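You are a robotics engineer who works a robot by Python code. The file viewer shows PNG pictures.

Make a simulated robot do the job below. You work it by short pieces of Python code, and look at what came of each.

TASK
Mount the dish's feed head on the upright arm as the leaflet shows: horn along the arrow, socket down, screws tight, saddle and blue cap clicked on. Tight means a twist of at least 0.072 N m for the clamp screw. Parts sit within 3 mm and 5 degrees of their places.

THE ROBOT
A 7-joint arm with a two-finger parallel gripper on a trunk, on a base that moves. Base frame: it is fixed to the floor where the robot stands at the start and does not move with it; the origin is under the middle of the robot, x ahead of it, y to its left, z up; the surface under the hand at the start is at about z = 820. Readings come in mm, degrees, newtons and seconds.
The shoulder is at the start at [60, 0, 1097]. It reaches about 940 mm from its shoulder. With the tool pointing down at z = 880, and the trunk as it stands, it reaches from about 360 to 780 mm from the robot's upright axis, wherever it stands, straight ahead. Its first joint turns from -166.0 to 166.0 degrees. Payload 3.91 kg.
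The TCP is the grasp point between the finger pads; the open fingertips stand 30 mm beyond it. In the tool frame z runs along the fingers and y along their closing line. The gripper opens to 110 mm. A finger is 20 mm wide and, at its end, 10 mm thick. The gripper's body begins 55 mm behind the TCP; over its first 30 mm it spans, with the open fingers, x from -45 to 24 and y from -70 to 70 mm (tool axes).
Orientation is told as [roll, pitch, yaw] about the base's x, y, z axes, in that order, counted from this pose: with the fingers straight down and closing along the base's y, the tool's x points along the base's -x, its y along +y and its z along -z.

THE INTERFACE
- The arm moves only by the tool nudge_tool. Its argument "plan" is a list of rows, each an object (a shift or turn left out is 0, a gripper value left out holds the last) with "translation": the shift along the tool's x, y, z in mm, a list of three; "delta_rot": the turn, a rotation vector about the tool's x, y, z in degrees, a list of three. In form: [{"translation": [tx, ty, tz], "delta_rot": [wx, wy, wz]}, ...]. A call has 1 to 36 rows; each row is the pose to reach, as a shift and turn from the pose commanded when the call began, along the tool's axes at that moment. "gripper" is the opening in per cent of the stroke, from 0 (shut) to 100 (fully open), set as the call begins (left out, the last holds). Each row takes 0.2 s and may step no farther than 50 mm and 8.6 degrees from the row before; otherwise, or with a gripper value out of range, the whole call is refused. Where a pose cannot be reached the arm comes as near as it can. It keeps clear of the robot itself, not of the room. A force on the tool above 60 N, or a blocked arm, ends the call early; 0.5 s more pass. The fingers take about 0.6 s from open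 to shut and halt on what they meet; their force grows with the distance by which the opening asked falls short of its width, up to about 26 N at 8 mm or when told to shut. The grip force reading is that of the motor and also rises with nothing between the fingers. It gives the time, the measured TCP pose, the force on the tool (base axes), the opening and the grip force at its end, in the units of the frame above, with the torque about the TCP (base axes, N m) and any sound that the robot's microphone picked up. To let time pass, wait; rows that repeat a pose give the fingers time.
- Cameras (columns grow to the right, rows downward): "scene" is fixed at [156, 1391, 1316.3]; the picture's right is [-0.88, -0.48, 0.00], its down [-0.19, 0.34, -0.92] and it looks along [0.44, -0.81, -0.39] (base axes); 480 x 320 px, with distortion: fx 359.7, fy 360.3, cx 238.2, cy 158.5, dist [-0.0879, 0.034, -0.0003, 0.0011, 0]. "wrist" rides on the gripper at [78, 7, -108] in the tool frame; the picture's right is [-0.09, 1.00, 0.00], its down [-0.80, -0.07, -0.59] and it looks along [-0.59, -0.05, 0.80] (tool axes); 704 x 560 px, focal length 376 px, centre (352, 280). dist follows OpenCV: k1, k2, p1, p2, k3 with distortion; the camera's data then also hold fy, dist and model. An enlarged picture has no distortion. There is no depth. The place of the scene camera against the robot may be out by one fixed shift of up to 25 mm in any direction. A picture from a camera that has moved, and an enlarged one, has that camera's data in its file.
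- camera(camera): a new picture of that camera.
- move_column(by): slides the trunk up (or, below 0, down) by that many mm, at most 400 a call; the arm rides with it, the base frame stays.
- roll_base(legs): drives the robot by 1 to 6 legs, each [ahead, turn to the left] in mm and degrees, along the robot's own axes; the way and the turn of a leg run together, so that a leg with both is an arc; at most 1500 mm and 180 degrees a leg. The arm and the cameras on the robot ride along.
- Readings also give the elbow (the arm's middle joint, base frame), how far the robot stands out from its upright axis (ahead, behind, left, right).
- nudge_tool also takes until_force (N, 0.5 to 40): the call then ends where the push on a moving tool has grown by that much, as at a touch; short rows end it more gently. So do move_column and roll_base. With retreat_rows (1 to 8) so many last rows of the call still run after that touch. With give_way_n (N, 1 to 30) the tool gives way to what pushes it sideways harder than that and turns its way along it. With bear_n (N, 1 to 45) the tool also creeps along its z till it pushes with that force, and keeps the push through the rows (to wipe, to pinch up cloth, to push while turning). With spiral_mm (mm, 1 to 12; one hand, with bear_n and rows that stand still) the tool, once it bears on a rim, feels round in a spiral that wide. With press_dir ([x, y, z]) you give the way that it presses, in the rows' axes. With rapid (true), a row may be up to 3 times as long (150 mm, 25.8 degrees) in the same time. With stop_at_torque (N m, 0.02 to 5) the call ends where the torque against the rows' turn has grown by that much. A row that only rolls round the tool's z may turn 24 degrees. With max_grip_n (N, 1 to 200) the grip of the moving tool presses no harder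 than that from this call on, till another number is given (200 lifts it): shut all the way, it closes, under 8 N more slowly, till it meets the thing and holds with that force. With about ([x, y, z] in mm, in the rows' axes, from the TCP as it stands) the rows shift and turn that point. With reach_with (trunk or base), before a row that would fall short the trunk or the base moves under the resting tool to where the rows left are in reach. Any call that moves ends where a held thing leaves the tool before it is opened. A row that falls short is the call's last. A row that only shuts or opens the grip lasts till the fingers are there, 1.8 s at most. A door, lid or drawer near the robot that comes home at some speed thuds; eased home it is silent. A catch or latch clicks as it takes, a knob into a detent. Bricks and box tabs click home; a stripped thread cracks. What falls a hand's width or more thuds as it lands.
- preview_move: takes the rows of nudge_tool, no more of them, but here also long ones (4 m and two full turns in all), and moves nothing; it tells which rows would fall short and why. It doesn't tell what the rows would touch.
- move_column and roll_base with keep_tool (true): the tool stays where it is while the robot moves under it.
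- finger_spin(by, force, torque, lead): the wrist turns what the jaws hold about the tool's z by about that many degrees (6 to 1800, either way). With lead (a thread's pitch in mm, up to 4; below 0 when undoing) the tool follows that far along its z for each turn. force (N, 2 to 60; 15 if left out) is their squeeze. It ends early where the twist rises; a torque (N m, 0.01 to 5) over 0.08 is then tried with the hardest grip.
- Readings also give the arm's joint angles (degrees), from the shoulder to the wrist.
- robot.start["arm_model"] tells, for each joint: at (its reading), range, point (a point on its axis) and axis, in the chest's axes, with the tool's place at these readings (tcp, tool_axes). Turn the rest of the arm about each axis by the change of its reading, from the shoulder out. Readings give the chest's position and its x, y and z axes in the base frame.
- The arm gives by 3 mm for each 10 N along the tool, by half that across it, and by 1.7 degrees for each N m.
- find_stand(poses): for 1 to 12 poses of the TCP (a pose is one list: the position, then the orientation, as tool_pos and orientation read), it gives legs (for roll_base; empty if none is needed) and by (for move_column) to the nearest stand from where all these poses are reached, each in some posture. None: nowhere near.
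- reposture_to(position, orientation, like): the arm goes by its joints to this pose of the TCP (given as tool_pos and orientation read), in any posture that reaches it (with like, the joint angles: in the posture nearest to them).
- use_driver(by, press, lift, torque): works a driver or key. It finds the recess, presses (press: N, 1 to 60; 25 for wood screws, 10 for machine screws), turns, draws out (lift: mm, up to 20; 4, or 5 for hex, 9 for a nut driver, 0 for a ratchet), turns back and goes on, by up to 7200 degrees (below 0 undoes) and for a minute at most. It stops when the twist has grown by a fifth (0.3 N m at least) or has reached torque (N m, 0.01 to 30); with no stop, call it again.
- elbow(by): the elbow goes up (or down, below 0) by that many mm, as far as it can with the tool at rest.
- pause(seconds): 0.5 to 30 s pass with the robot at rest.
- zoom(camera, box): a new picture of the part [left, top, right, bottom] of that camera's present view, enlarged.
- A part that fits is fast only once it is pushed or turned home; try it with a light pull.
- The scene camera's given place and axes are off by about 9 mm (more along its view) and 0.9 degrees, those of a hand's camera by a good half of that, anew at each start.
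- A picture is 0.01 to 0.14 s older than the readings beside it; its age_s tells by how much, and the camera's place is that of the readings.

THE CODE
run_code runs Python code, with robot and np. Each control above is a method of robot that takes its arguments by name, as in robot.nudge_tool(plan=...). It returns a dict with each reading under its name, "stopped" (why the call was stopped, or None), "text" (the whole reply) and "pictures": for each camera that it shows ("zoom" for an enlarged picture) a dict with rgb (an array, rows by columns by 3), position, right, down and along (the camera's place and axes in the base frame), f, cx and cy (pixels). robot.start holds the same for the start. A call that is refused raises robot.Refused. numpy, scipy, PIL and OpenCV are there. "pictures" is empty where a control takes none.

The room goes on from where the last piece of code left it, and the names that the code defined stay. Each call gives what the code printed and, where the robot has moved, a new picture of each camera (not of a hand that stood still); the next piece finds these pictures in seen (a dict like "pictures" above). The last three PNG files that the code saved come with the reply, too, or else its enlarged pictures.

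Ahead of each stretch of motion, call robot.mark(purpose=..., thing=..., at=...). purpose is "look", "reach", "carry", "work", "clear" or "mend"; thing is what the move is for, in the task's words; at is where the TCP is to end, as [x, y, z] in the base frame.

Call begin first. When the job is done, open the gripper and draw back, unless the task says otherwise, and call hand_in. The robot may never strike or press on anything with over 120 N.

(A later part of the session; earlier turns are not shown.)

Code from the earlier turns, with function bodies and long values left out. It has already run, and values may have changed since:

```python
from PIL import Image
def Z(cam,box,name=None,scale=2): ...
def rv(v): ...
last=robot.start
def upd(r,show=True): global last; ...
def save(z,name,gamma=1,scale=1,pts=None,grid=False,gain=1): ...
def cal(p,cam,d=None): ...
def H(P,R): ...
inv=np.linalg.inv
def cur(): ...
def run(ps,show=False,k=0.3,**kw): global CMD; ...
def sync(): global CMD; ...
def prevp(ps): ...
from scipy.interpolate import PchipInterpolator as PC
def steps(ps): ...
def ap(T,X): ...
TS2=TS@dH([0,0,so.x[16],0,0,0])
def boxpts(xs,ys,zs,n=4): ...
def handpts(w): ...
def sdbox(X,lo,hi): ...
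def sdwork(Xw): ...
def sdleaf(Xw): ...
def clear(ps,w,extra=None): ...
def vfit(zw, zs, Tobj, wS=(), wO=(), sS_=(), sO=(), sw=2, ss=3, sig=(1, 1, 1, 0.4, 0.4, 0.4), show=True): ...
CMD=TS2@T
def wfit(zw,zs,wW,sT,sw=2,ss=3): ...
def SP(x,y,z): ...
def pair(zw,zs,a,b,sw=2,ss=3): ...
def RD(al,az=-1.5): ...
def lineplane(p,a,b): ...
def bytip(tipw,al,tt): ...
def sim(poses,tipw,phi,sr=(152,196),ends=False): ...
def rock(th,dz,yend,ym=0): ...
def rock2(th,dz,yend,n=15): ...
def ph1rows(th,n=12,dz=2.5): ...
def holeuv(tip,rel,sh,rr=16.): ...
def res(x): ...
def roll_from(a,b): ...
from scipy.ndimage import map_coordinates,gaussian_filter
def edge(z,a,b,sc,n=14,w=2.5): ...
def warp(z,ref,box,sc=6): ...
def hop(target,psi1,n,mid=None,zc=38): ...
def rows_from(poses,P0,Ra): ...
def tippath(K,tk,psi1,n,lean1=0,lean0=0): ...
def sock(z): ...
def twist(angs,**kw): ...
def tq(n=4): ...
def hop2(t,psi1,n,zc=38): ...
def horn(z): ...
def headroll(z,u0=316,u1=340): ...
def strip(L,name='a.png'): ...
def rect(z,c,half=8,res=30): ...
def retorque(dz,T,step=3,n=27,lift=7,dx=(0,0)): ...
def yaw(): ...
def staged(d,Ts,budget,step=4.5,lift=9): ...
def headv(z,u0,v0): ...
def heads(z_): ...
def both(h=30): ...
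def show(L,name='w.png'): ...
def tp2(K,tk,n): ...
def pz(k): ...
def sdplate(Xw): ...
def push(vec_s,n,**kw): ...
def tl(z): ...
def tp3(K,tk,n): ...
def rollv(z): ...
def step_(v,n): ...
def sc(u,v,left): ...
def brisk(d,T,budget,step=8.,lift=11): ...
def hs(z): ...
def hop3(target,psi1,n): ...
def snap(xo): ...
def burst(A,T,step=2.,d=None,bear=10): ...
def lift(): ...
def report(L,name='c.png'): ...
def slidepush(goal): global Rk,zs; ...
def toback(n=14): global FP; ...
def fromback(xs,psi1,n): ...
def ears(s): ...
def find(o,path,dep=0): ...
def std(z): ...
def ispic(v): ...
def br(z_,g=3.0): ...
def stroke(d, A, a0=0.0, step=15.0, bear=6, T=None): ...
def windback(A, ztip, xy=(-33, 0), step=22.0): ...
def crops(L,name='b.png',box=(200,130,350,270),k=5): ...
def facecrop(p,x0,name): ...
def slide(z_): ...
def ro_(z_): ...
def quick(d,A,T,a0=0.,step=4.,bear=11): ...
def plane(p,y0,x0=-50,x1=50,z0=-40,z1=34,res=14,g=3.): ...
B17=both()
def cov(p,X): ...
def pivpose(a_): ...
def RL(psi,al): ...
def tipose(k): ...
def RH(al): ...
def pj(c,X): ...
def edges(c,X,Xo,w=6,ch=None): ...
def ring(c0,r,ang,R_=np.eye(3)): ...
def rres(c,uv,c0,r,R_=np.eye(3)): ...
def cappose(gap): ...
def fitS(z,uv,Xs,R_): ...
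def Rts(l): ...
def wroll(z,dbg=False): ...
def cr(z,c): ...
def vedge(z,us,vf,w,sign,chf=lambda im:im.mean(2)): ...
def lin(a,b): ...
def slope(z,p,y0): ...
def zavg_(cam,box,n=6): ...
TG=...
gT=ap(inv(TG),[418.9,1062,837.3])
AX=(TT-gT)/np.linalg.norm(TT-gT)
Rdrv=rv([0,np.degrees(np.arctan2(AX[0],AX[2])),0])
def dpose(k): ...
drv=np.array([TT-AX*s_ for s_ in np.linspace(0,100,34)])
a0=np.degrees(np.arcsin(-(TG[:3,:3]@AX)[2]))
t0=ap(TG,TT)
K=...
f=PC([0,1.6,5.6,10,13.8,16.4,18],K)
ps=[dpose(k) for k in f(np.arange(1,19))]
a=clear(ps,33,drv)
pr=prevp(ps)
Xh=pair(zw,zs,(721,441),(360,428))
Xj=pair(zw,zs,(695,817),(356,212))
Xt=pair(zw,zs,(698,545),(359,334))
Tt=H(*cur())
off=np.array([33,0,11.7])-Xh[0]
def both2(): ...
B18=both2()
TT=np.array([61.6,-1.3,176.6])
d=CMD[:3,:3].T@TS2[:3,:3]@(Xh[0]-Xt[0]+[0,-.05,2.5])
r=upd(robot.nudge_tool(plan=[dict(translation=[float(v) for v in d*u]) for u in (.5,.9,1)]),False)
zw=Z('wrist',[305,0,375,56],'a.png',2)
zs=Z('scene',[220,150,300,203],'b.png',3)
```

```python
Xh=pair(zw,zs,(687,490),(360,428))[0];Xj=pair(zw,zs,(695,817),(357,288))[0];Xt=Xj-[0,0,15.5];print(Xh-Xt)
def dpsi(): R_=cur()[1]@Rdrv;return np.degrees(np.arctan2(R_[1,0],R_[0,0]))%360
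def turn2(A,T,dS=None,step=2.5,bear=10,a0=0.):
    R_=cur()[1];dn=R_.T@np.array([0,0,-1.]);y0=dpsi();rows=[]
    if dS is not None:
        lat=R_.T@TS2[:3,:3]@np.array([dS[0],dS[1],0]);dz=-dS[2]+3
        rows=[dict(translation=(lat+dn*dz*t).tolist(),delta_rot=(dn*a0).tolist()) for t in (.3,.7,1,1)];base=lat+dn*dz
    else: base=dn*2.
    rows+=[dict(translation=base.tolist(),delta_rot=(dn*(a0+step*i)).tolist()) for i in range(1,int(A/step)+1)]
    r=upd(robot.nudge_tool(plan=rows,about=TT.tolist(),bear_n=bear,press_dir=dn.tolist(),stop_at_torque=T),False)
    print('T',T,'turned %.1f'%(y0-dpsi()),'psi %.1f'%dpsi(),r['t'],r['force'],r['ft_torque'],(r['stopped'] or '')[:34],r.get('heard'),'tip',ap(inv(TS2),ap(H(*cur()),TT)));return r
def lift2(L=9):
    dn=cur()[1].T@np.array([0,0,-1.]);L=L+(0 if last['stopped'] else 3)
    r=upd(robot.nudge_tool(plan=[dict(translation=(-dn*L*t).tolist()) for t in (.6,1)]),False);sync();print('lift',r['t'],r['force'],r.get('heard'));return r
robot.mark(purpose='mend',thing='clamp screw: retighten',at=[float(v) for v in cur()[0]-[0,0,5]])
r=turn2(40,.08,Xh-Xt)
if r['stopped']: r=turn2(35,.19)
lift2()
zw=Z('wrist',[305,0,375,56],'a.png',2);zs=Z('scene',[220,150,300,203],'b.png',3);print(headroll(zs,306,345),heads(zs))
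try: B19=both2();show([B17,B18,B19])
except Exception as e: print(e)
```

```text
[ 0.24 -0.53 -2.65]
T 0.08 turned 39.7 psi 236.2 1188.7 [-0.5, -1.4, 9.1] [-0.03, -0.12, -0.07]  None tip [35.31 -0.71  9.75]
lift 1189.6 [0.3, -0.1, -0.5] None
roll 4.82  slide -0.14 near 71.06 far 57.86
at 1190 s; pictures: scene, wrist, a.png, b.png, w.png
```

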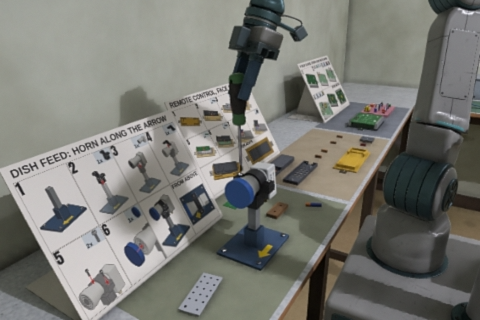

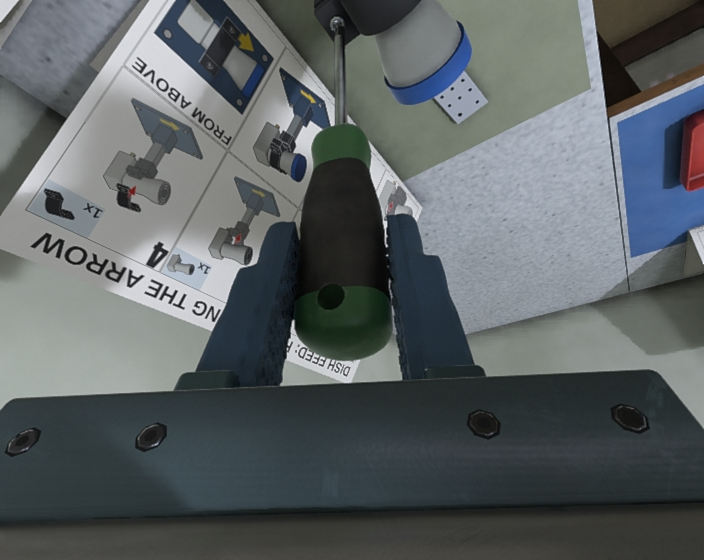

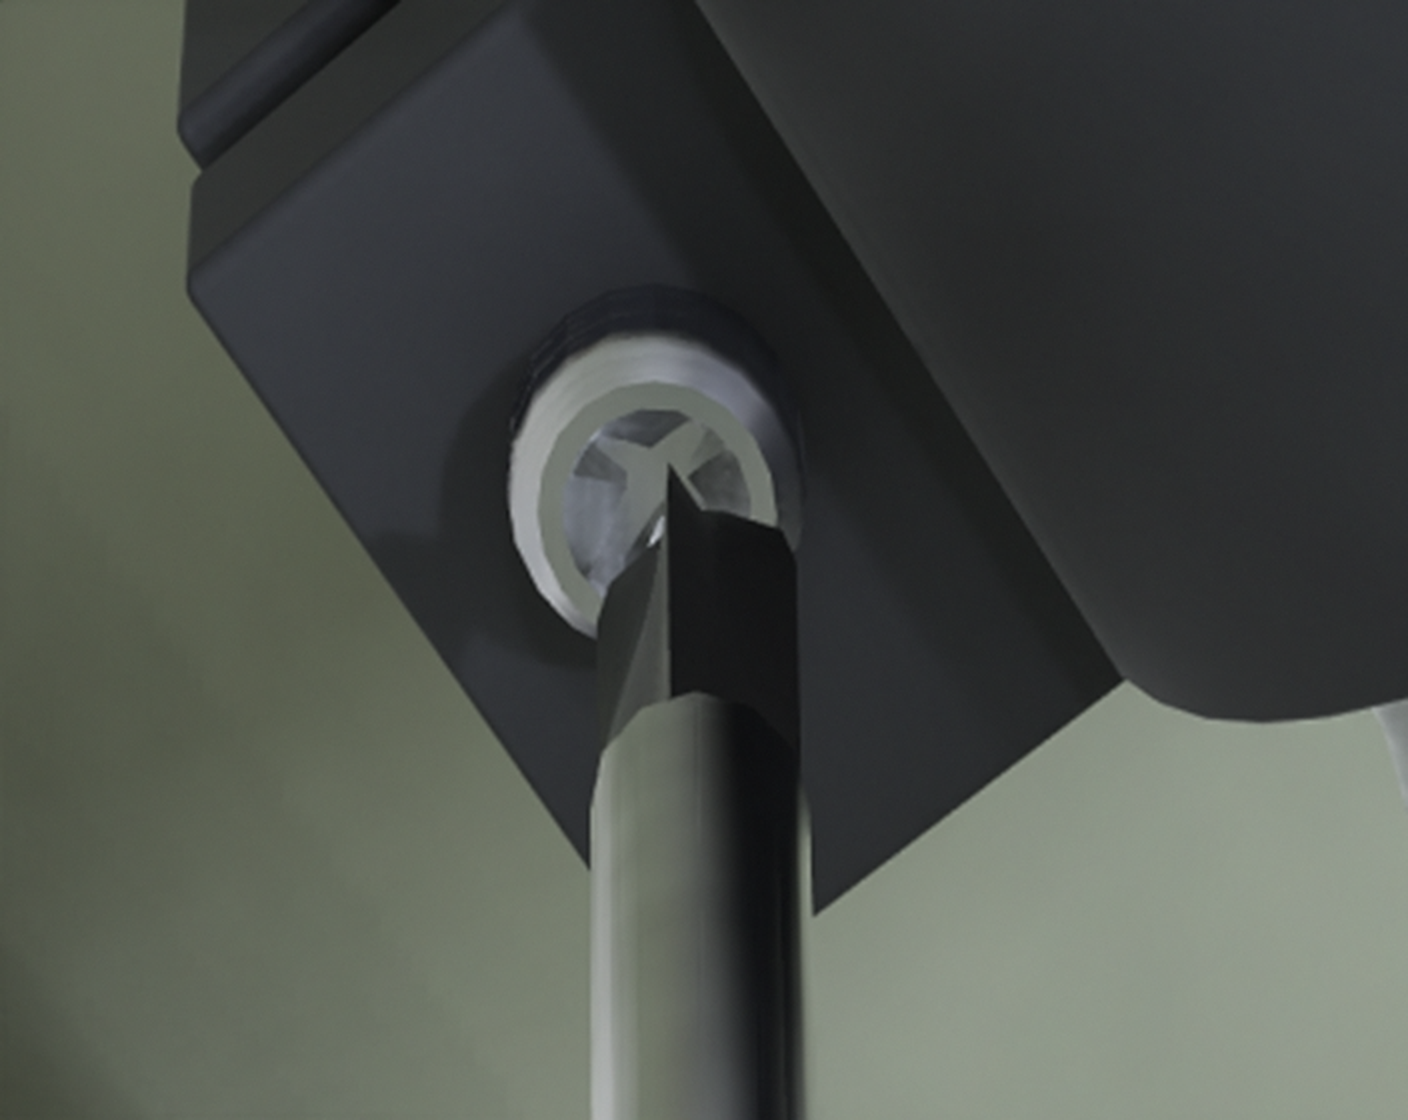

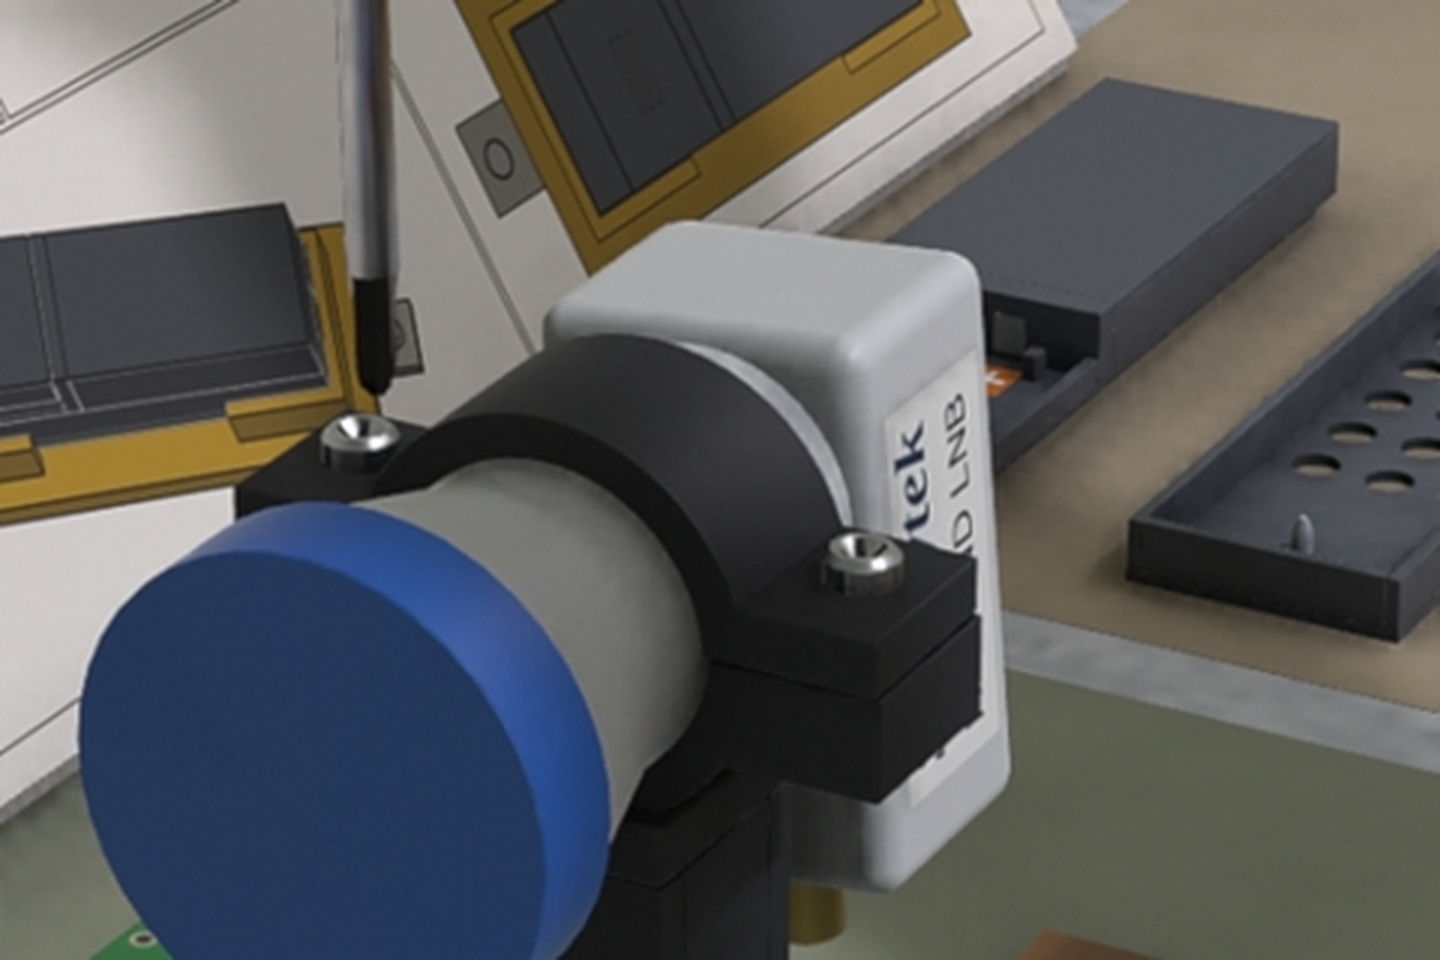

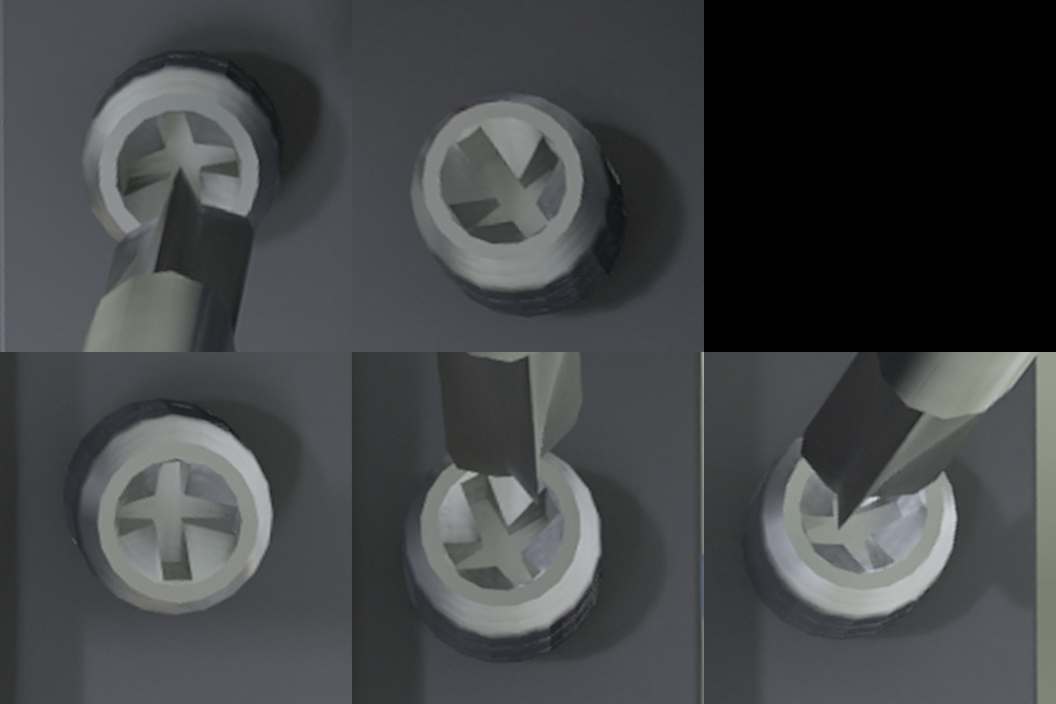

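```python
Xh=pair(zw,zs,(658,510),(360,428))[0];Xj=pair(zw,zs,(697,803),(372,276))[0];Xt=Xj-[0,0,15.5];print(Xh-Xt)
def shift2(dS,A=0.,n=2):
    R_=cur()[1];dn=R_.T@np.array([0,0,-1.]);d=R_.T@TS2[:3,:3]@np.array(dS,float)
    r=upd(robot.nudge_tool(plan=[dict(translation=(d*u).tolist(),delta_rot=(dn*A*u).tolist()) for u in np.linspace(0,1,n+1)[1:]],about=TT.tolist()),False);sync();return r
r=shift2((Xh-Xt)*[.4,.4,1]+[0,0,2.],A=-(271-dpsi()),n=5)
zw=Z('wrist',[305,0,375,56],'a.png',2);zs=Z('scene',[220,150,300,203],'b.png',3);print(dpsi(),r['force'])
B19=both2();show([B17,B18,B19])
```

```text
[ 1.71  0.27 -4.19]
270.8363617445261 [-0.3, 0.2, -0.3]
at 1191 s; pictures: scene, wrist, a.png, b.png, w.png
```

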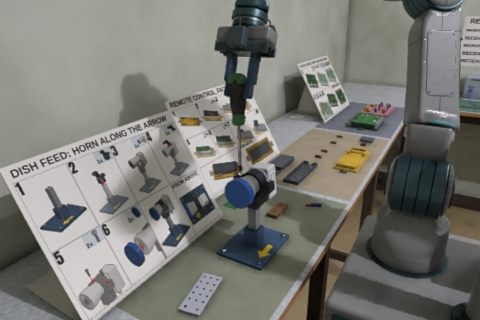

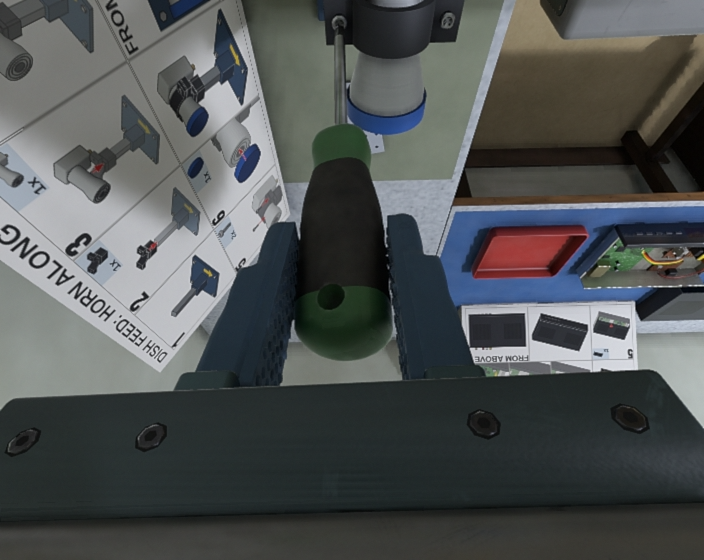

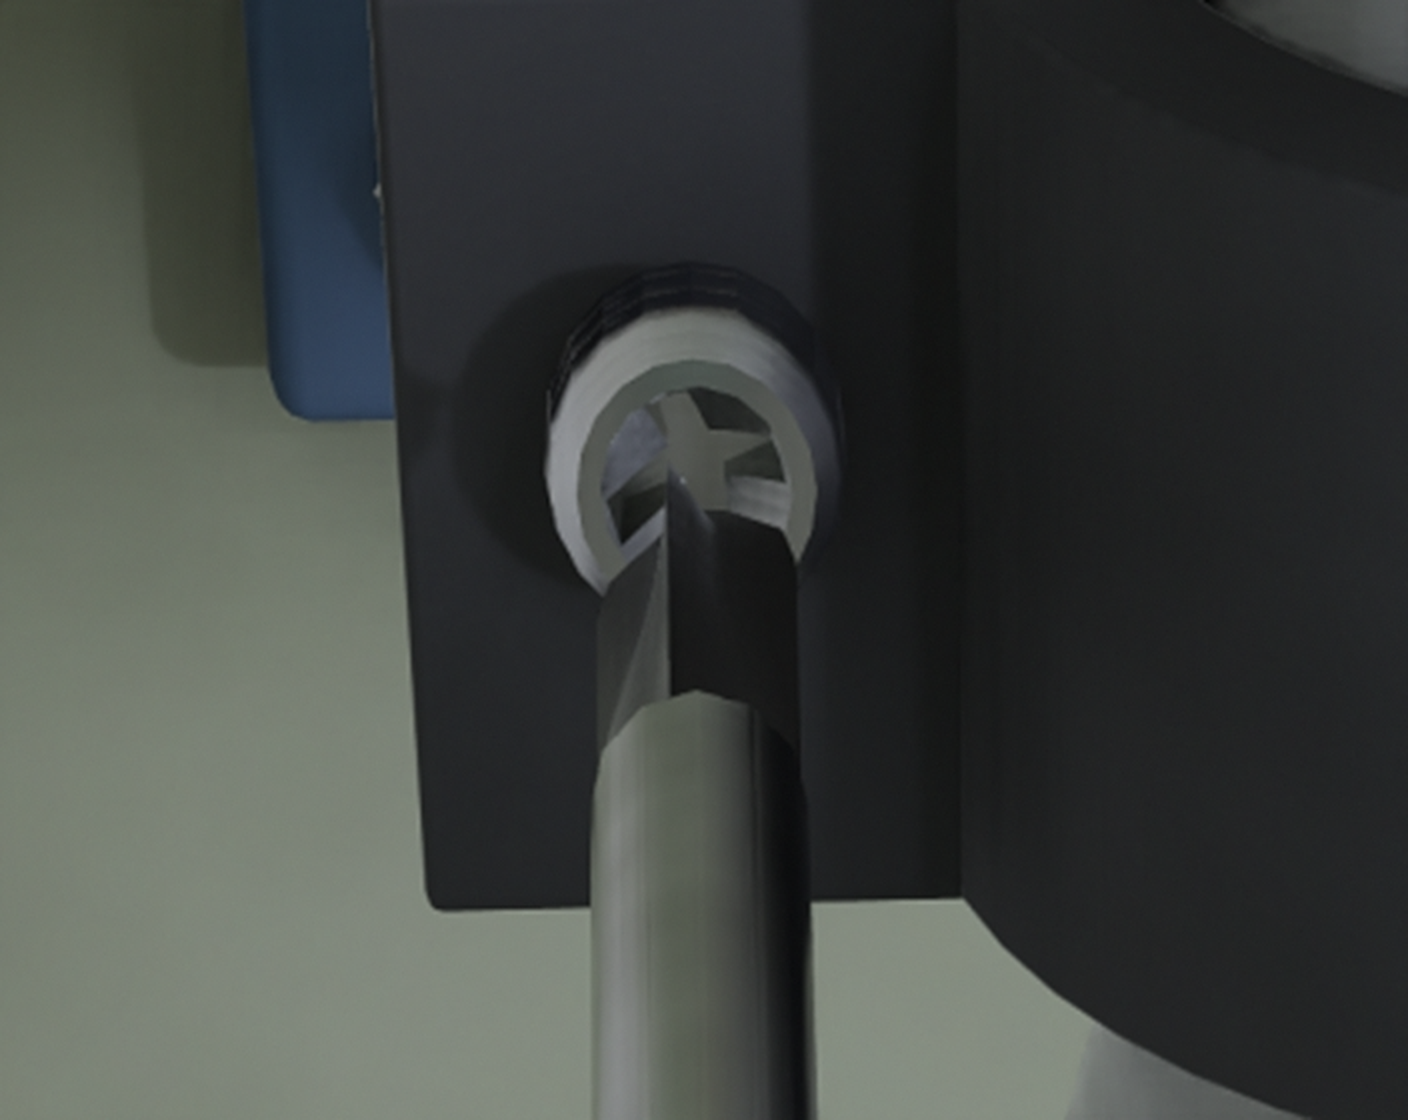

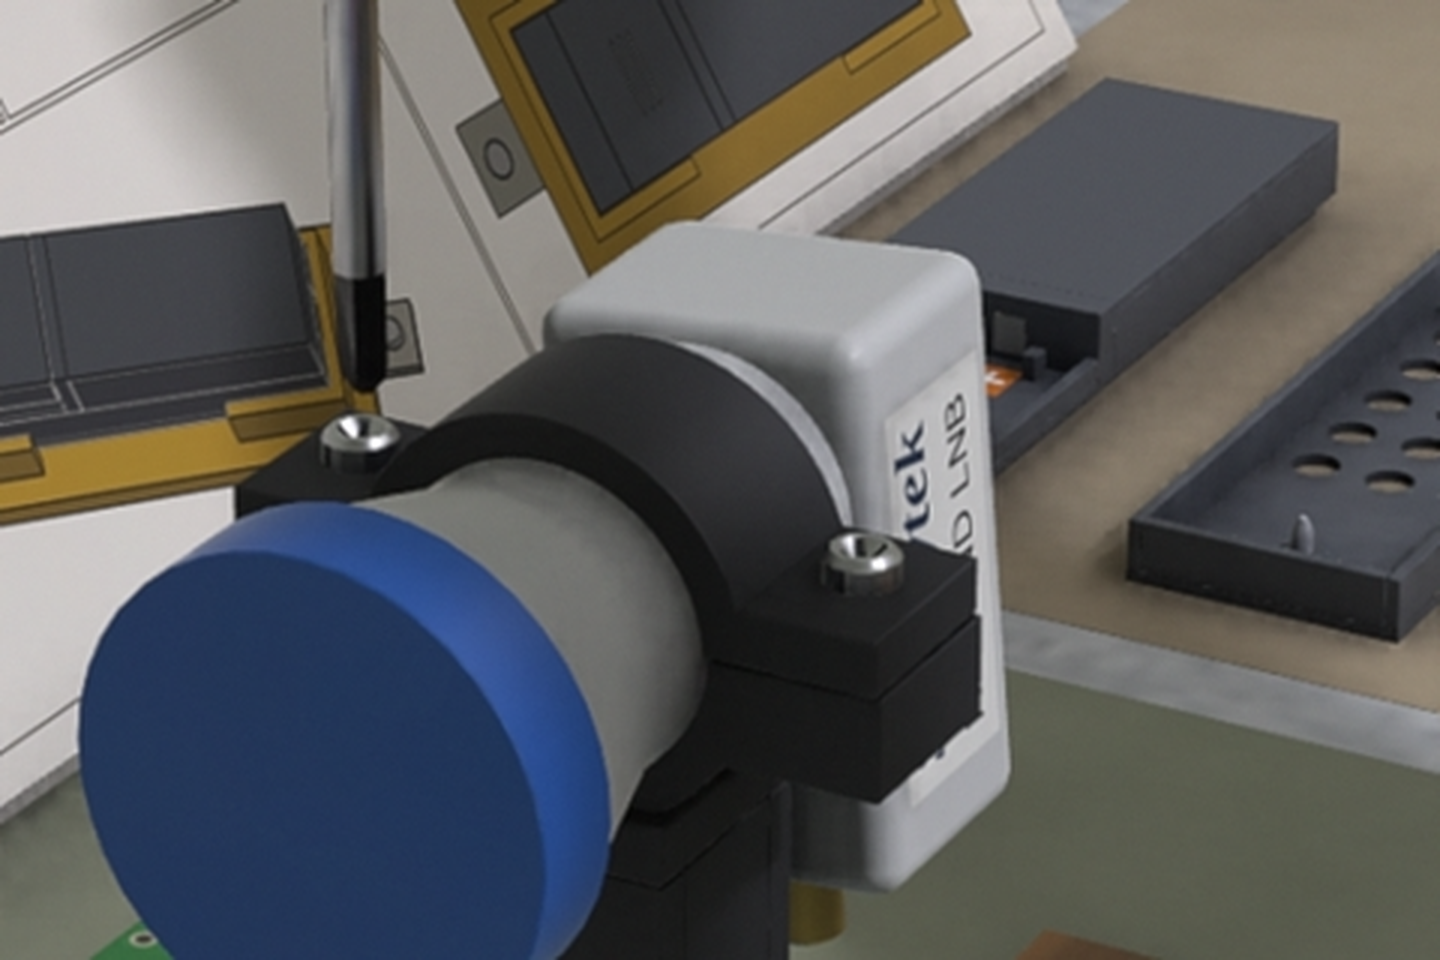

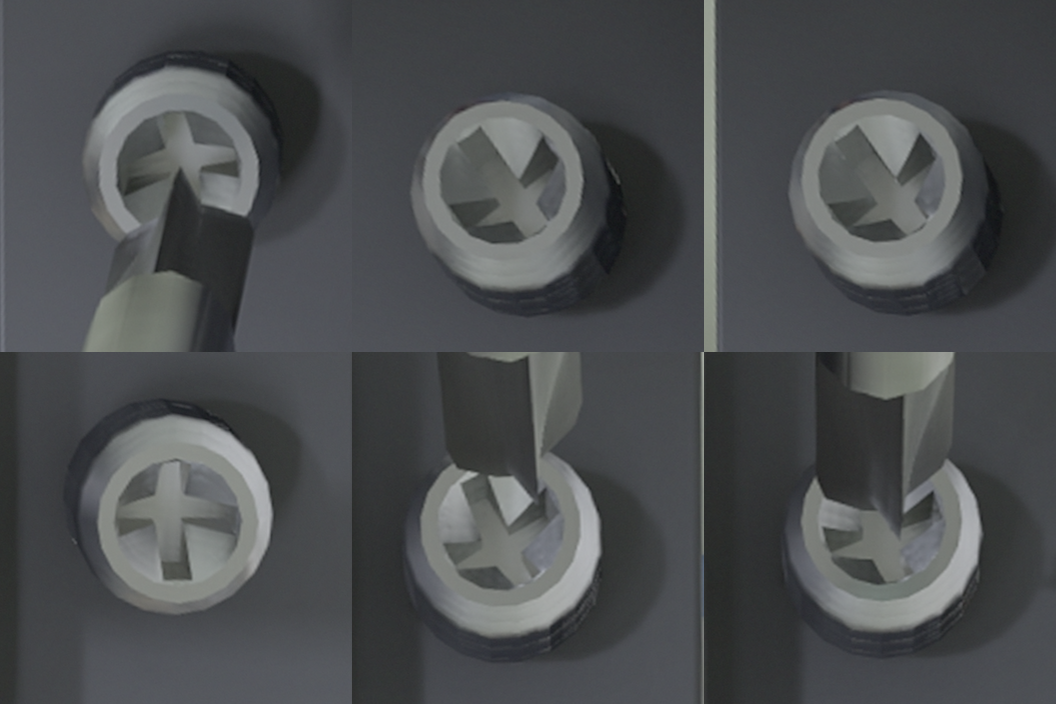

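```python
Xh=pair(zw,zs,(697,488),(360,428))[0];Xj=pair(zw,zs,(698,801),(360,273))[0];Xt=Xj-[0,0,15.5];dS=Xh-Xt;print(dS)
def engage2(dS,a0=0.,bear=13):
    R_=cur()[1];dn=R_.T@np.array([0,0,-1.]);lat=R_.T@TS2[:3,:3]@np.array([dS[0],dS[1],0]);dz=-dS[2]+2
    rows=[dict(translation=(lat+dn*dz*t).tolist(),delta_rot=(dn*a0).tolist()) for t in (.1,.5,.85,1,1,1)]
    r=upd(robot.nudge_tool(plan=rows,about=TT.tolist(),bear_n=bear,press_dir=dn.tolist()),False)
    print('engage',r['t'],r['force'],r['ft_torque'],r['stopped'],r.get('heard'),'psi %.1f'%dpsi(),'tip',ap(inv(TS2),ap(H(*cur()),TT)));return r
def junc(z,u):
    pr=gaussian_filter(z['rgb'].astype(float).mean(2),(.6,1.5))[:,u];v0=80 if u<200 else 120;g=-np.gradient(pr)[v0:v0+40];return (v0+g.argmax()+.5)*3
print(junc(zs,120))
r=engage2(dS,3.)
zw=Z('wrist',[305,0,375,56],'a.png',2);zs=Z('scene',[220,150,300,203],'b.png',3);print(junc(zs,120))
```

```text
[-0.05  0.58 -4.07]
277.5
engage 1192.4 [1.4, 0.9, 12.4] [0.22, -0.06, 0.01] None None psi 267.7 tip [33.77  0.94  9.18]
337.5
at 1193 s; pictures: scene, wrist, a.png, b.png
```

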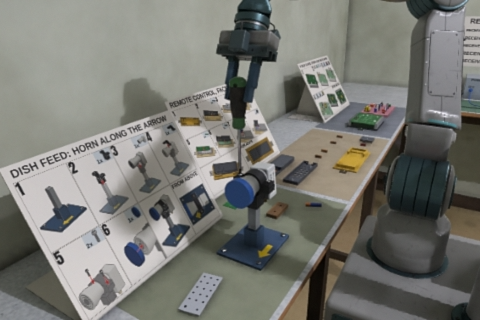

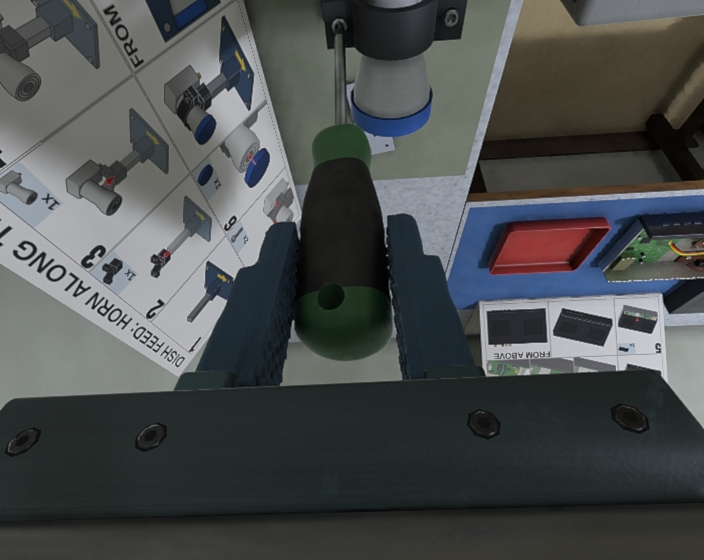

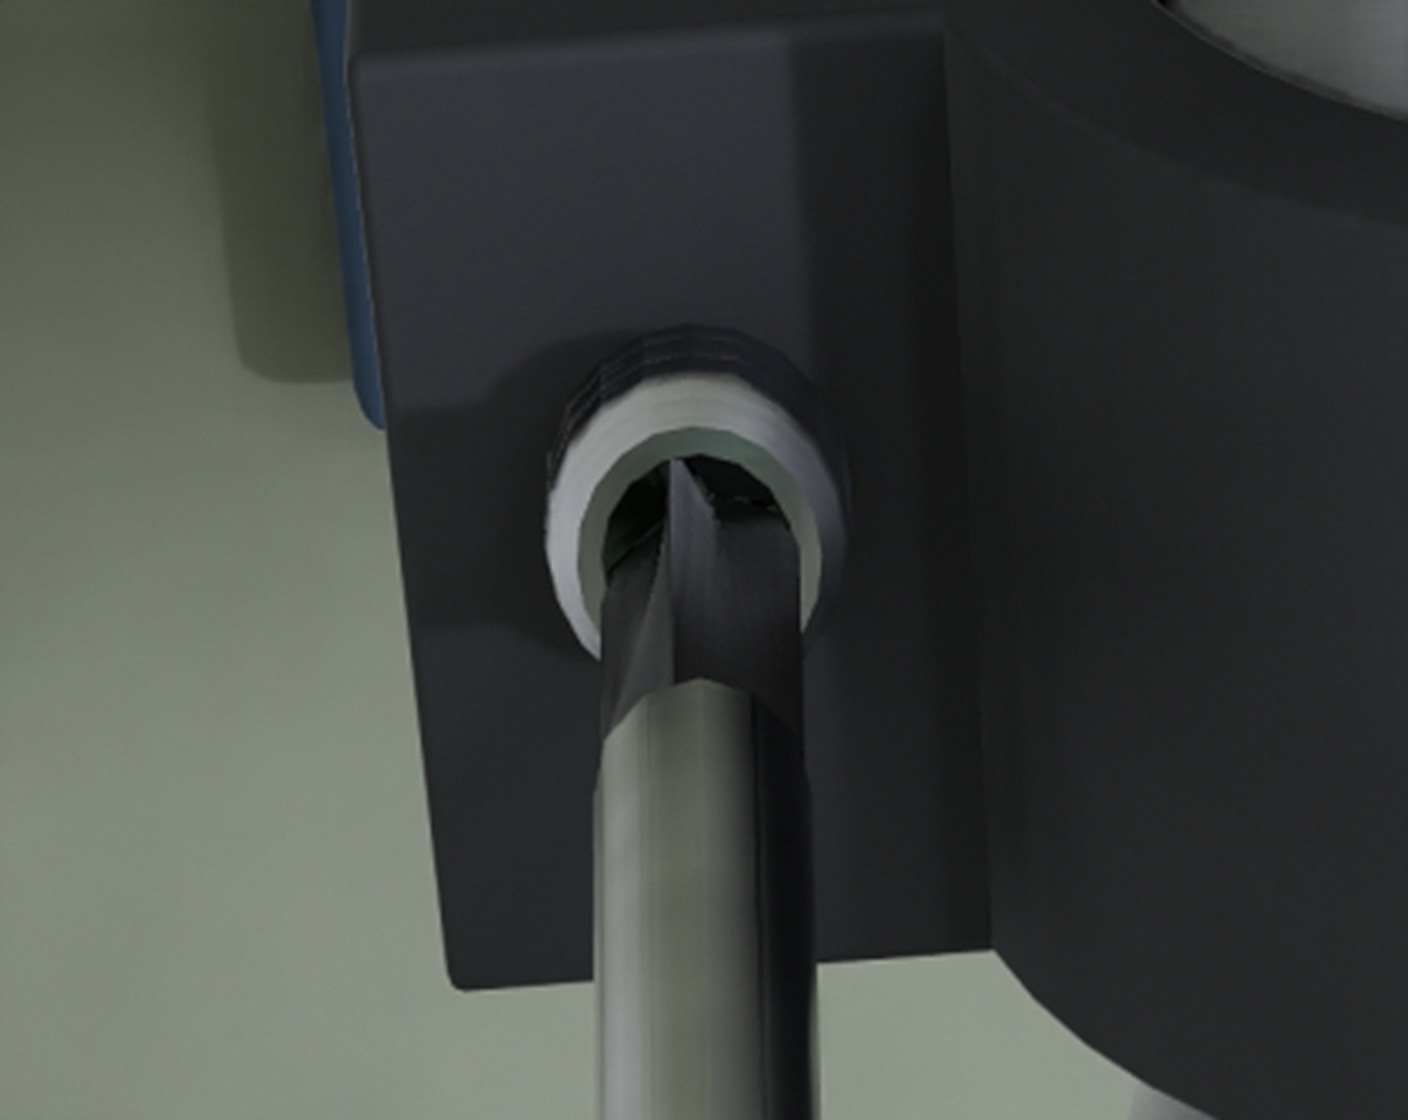

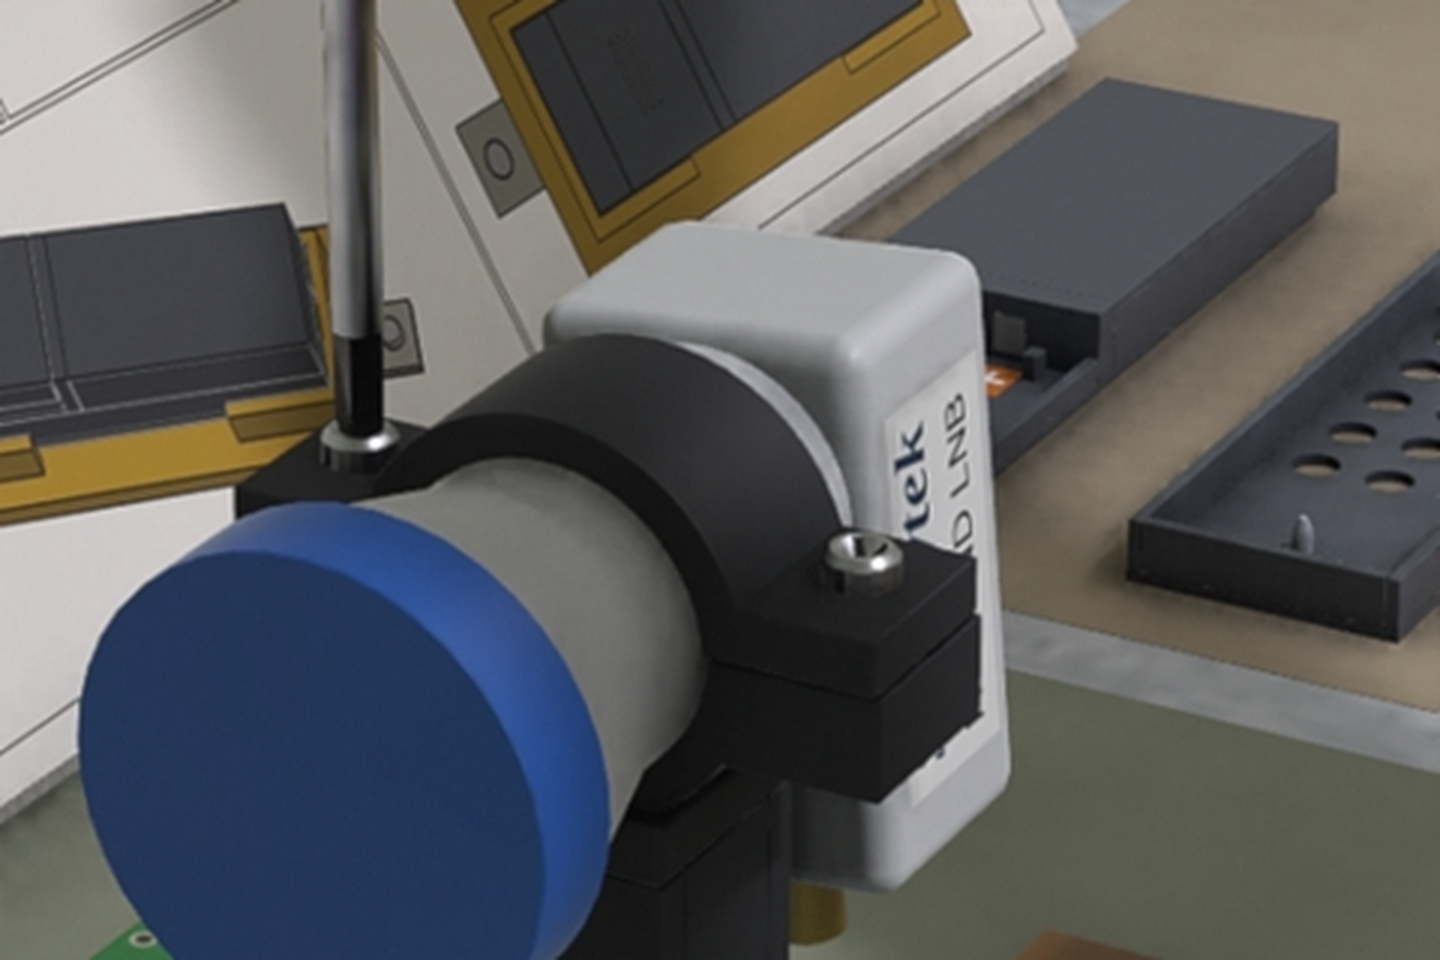

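```python
def turn3(A,T,step=2.,bear=13):
    dn=cur()[1].T@np.array([0,0,-1.]);y0=dpsi();rows=[];base=dn*0.
    if last['stopped']: base=dn*2.5;rows=[dict(translation=base.tolist())]
    rows+=[dict(translation=base.tolist(),delta_rot=(dn*step*i).tolist()) for i in range(1,int(A/step)+1)]
    r=upd(robot.nudge_tool(plan=rows,about=TT.tolist(),bear_n=bear,press_dir=dn.tolist(),stop_at_torque=T),False)
    print('T',T,'turned %.1f'%(y0-dpsi()),'psi %.1f'%dpsi(),r['t'],r['force'],r['ft_torque'],(r['stopped'] or '')[:34],r.get('heard'),'tip',ap(inv(TS2),ap(H(*cur()),TT)));return r
SQ=[zw]
r=turn3(26,.08);SQ.append(Z('wrist',[305,0,375,56]))
if r['stopped']: r=turn3(24,.19);SQ.append(Z('wrist',[305,0,375,56]))
lift2()
zw=Z('wrist',[305,0,375,56],'a.png',2);SQ.append(zw);zs=Z('scene',[220,150,300,203],'b.png',3);print(headroll(zs,306,345),heads(zs))
Image.fromarray(np.hstack([rect(p,[33,0,12],res=22) for p in SQ])).save('c.png')
```

```text
T 0.08 turned 17.6 psi 250.1 1199.4 [-2.1, -0.8, 0.3] [-0.08, 0.06, 0.11] stopped in row 11: the torque grew None tip [34.72  0.63  7.82]
T 0.19 turned 0.4 psi 249.7 1200.8 [-1.1, 0.8, -1.1] [0.02, 0.06, 0.06] stopped in row 3: the torque grew  None tip [34.88  2.43  8.41]
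lift 1201.9 [-0.2, -0.9, -1.6] None
roll 4.76  slide -0.20 near 71.04 far 57.88
at 1202 s; pictures: scene, wrist, a.png, b.png, c.png
```

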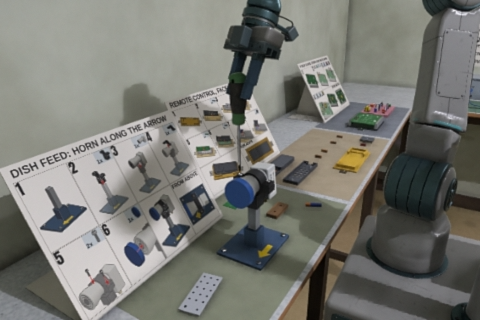

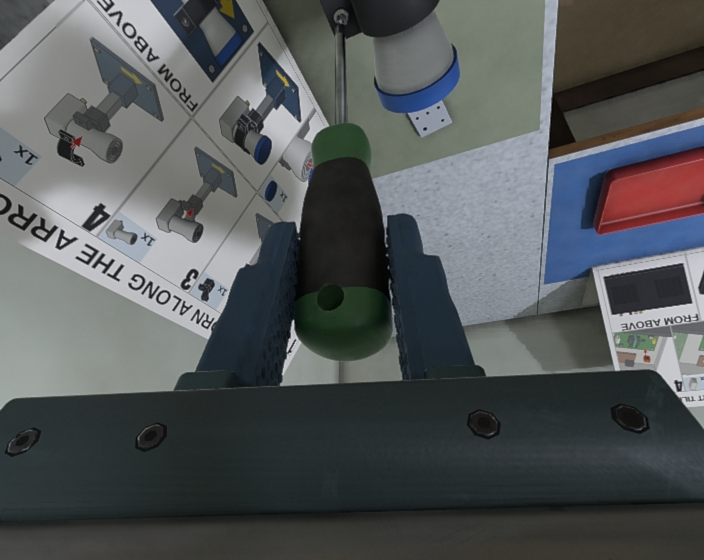

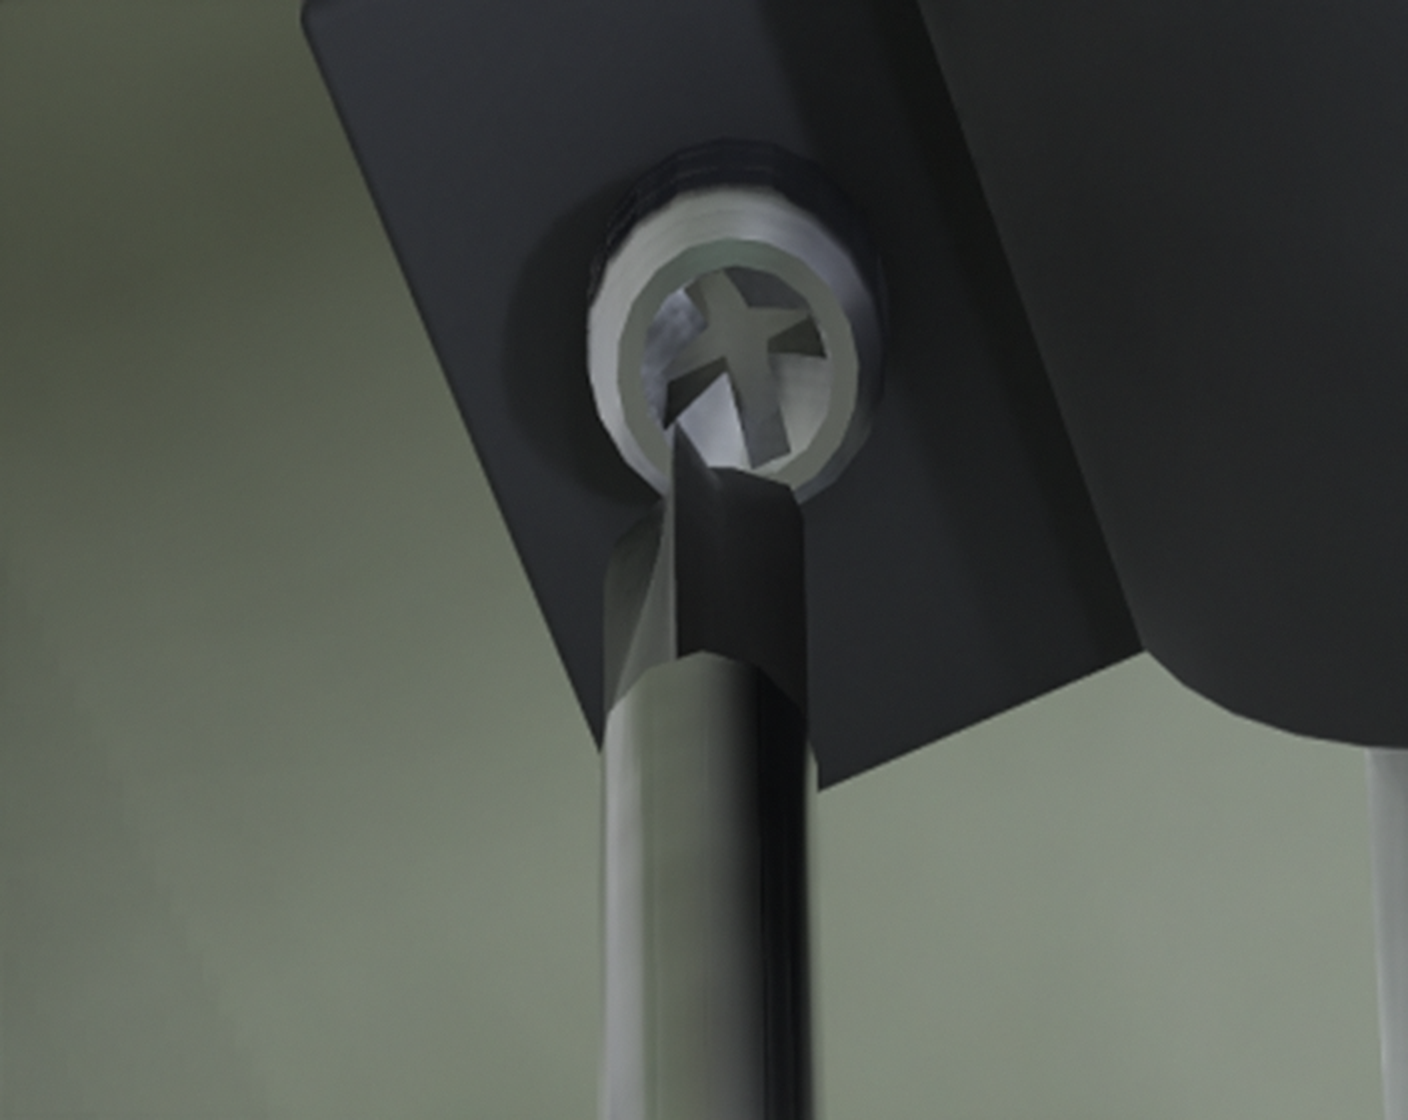

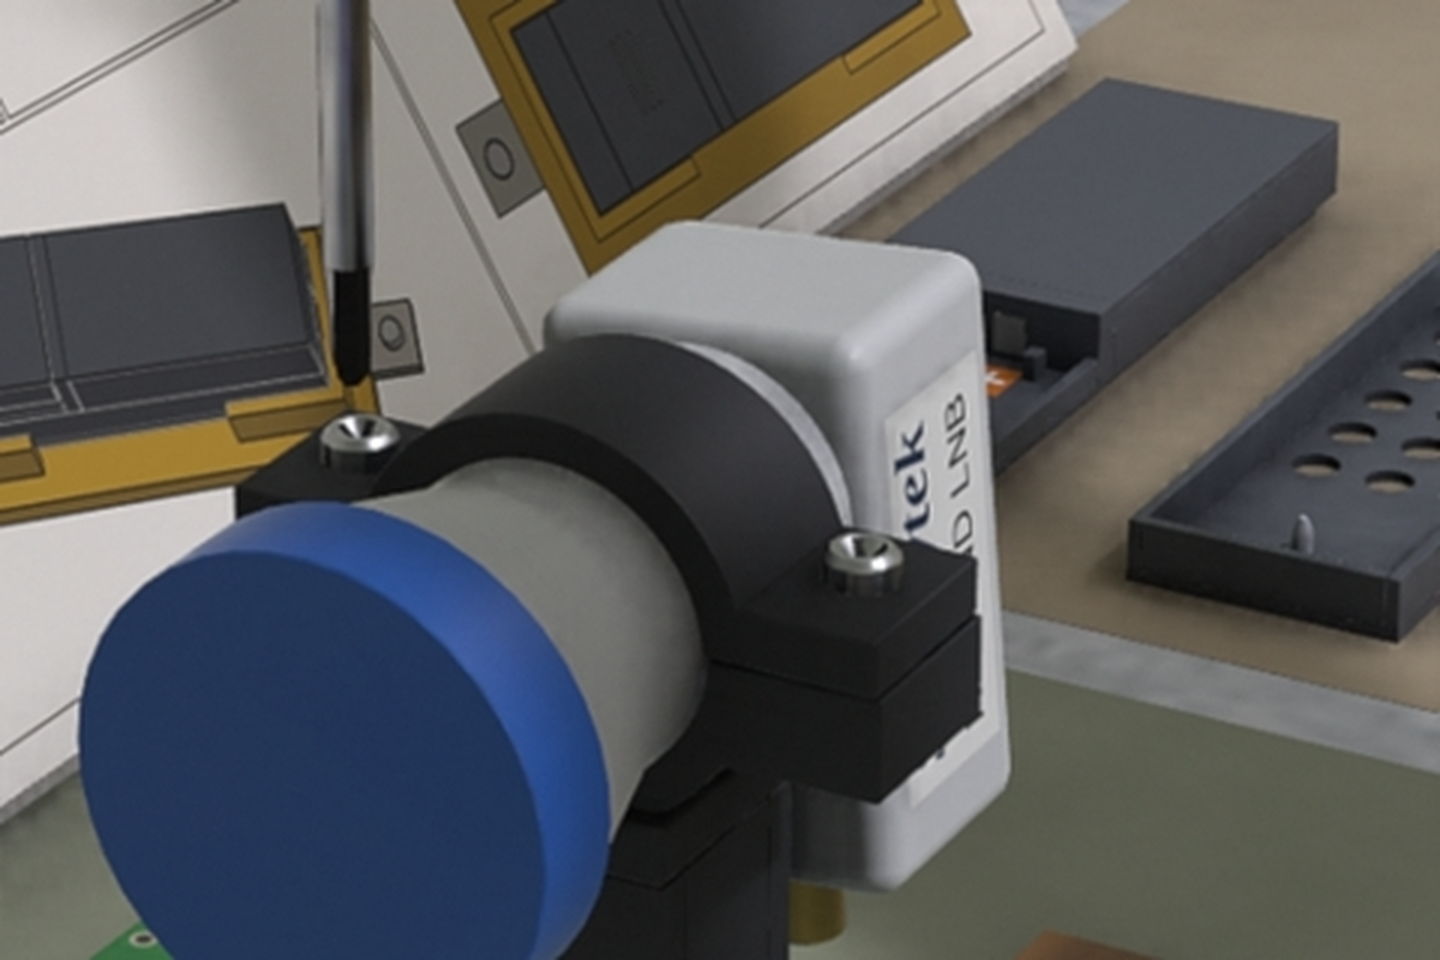

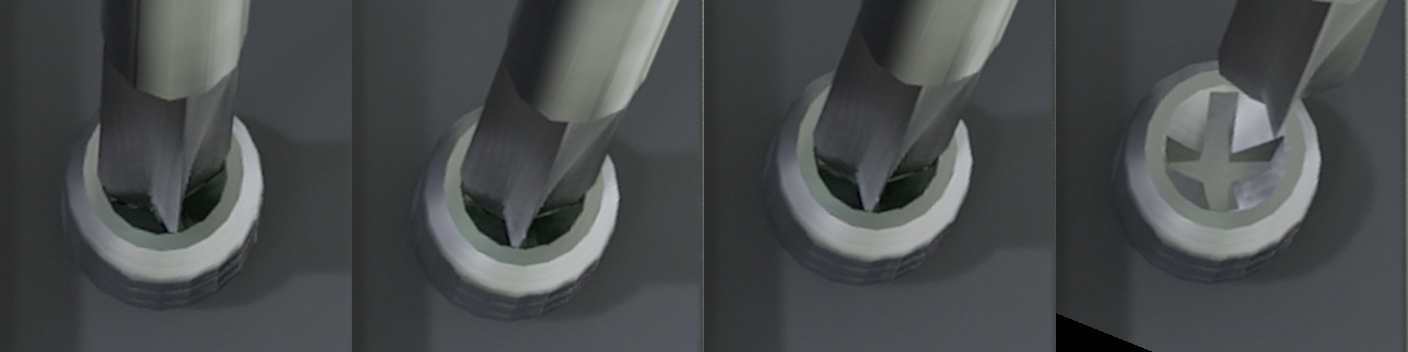

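```python
FA=zw
TT=TT+np.array([1.35,.25,-.55]);drv=np.array([TT-AX*s_ for s_ in np.linspace(0,100,34)])
def hop2(target,psi1,n,zc=38):
    tip0=ap(inv(TS2),ap(CMD,TT));psi0=dpsi();t=np.array(target,float)
    K=np.array([tip0,tip0+[0,0,12],[.8*tip0[0]+.2*t[0],.8*tip0[1]+.2*t[1],zc],[.2*tip0[0]+.8*t[0],.2*tip0[1]+.8*t[1],zc],t+[0,0,8],t])
    f=PC([0,1.5,3.3,6,8,9.5],K);w=np.ones(n);w[[0,-1]]=.5;w=np.cumsum(w)/w.sum()
    return [dpose([*ap(TS2,k),psi0+(psi1-psi0)*u,90]) for k,u in zip(f(np.linspace(0,9.5,n+1)[1:]),w)]
sync();ps=hop2([-32.5,0,15.5],289,10);a=clear(ps,33,drv);print(steps(ps));pr=prevp(ps);assert 'every row' in pr['text'] and a[:,0].min()>6
robot.mark(purpose='mend',thing='clamp screw: go to the second one',at=[float(v) for v in ps[-1][0]])
r=run(ps,k=1)
zw=Z('wrist',[305,0,375,56],'a.png',2);zs=Z('scene',[220,150,300,203],'b.png',3);print(dpsi(),r['force'],headroll(zs,306,345),heads(zs))
B20=both2();show([B17,B19,B20])
```

```text
clearance work/leaflet/table [ 11.5  166.02 174.17] [9 0 9]
(np.float64(15.62398372371445), np.float64(4.3819310036914985))
10 every row is in reach
t 1204.3 pos [ 443.89  766.24 1181.89] ori [33.49 -0.28 19.37] F [-0.4, -0.8, -0.6] T [-0.01, 0.0, 0.0] w 32.5 g 25.8 stop None {}
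  q [-89.0, -30.7, -51.8, 108.3, -3.3, 84.5, -71.1] elbow [187.2, 489.2, 1326.6] chest z 989.6
289.0733187097624 [-0.4, -0.8, -0.6] roll 4.75  slide -0.21 near 71.03 far 57.88
at 1204 s; pictures: scene, wrist, a.png, b.png, w.png
```

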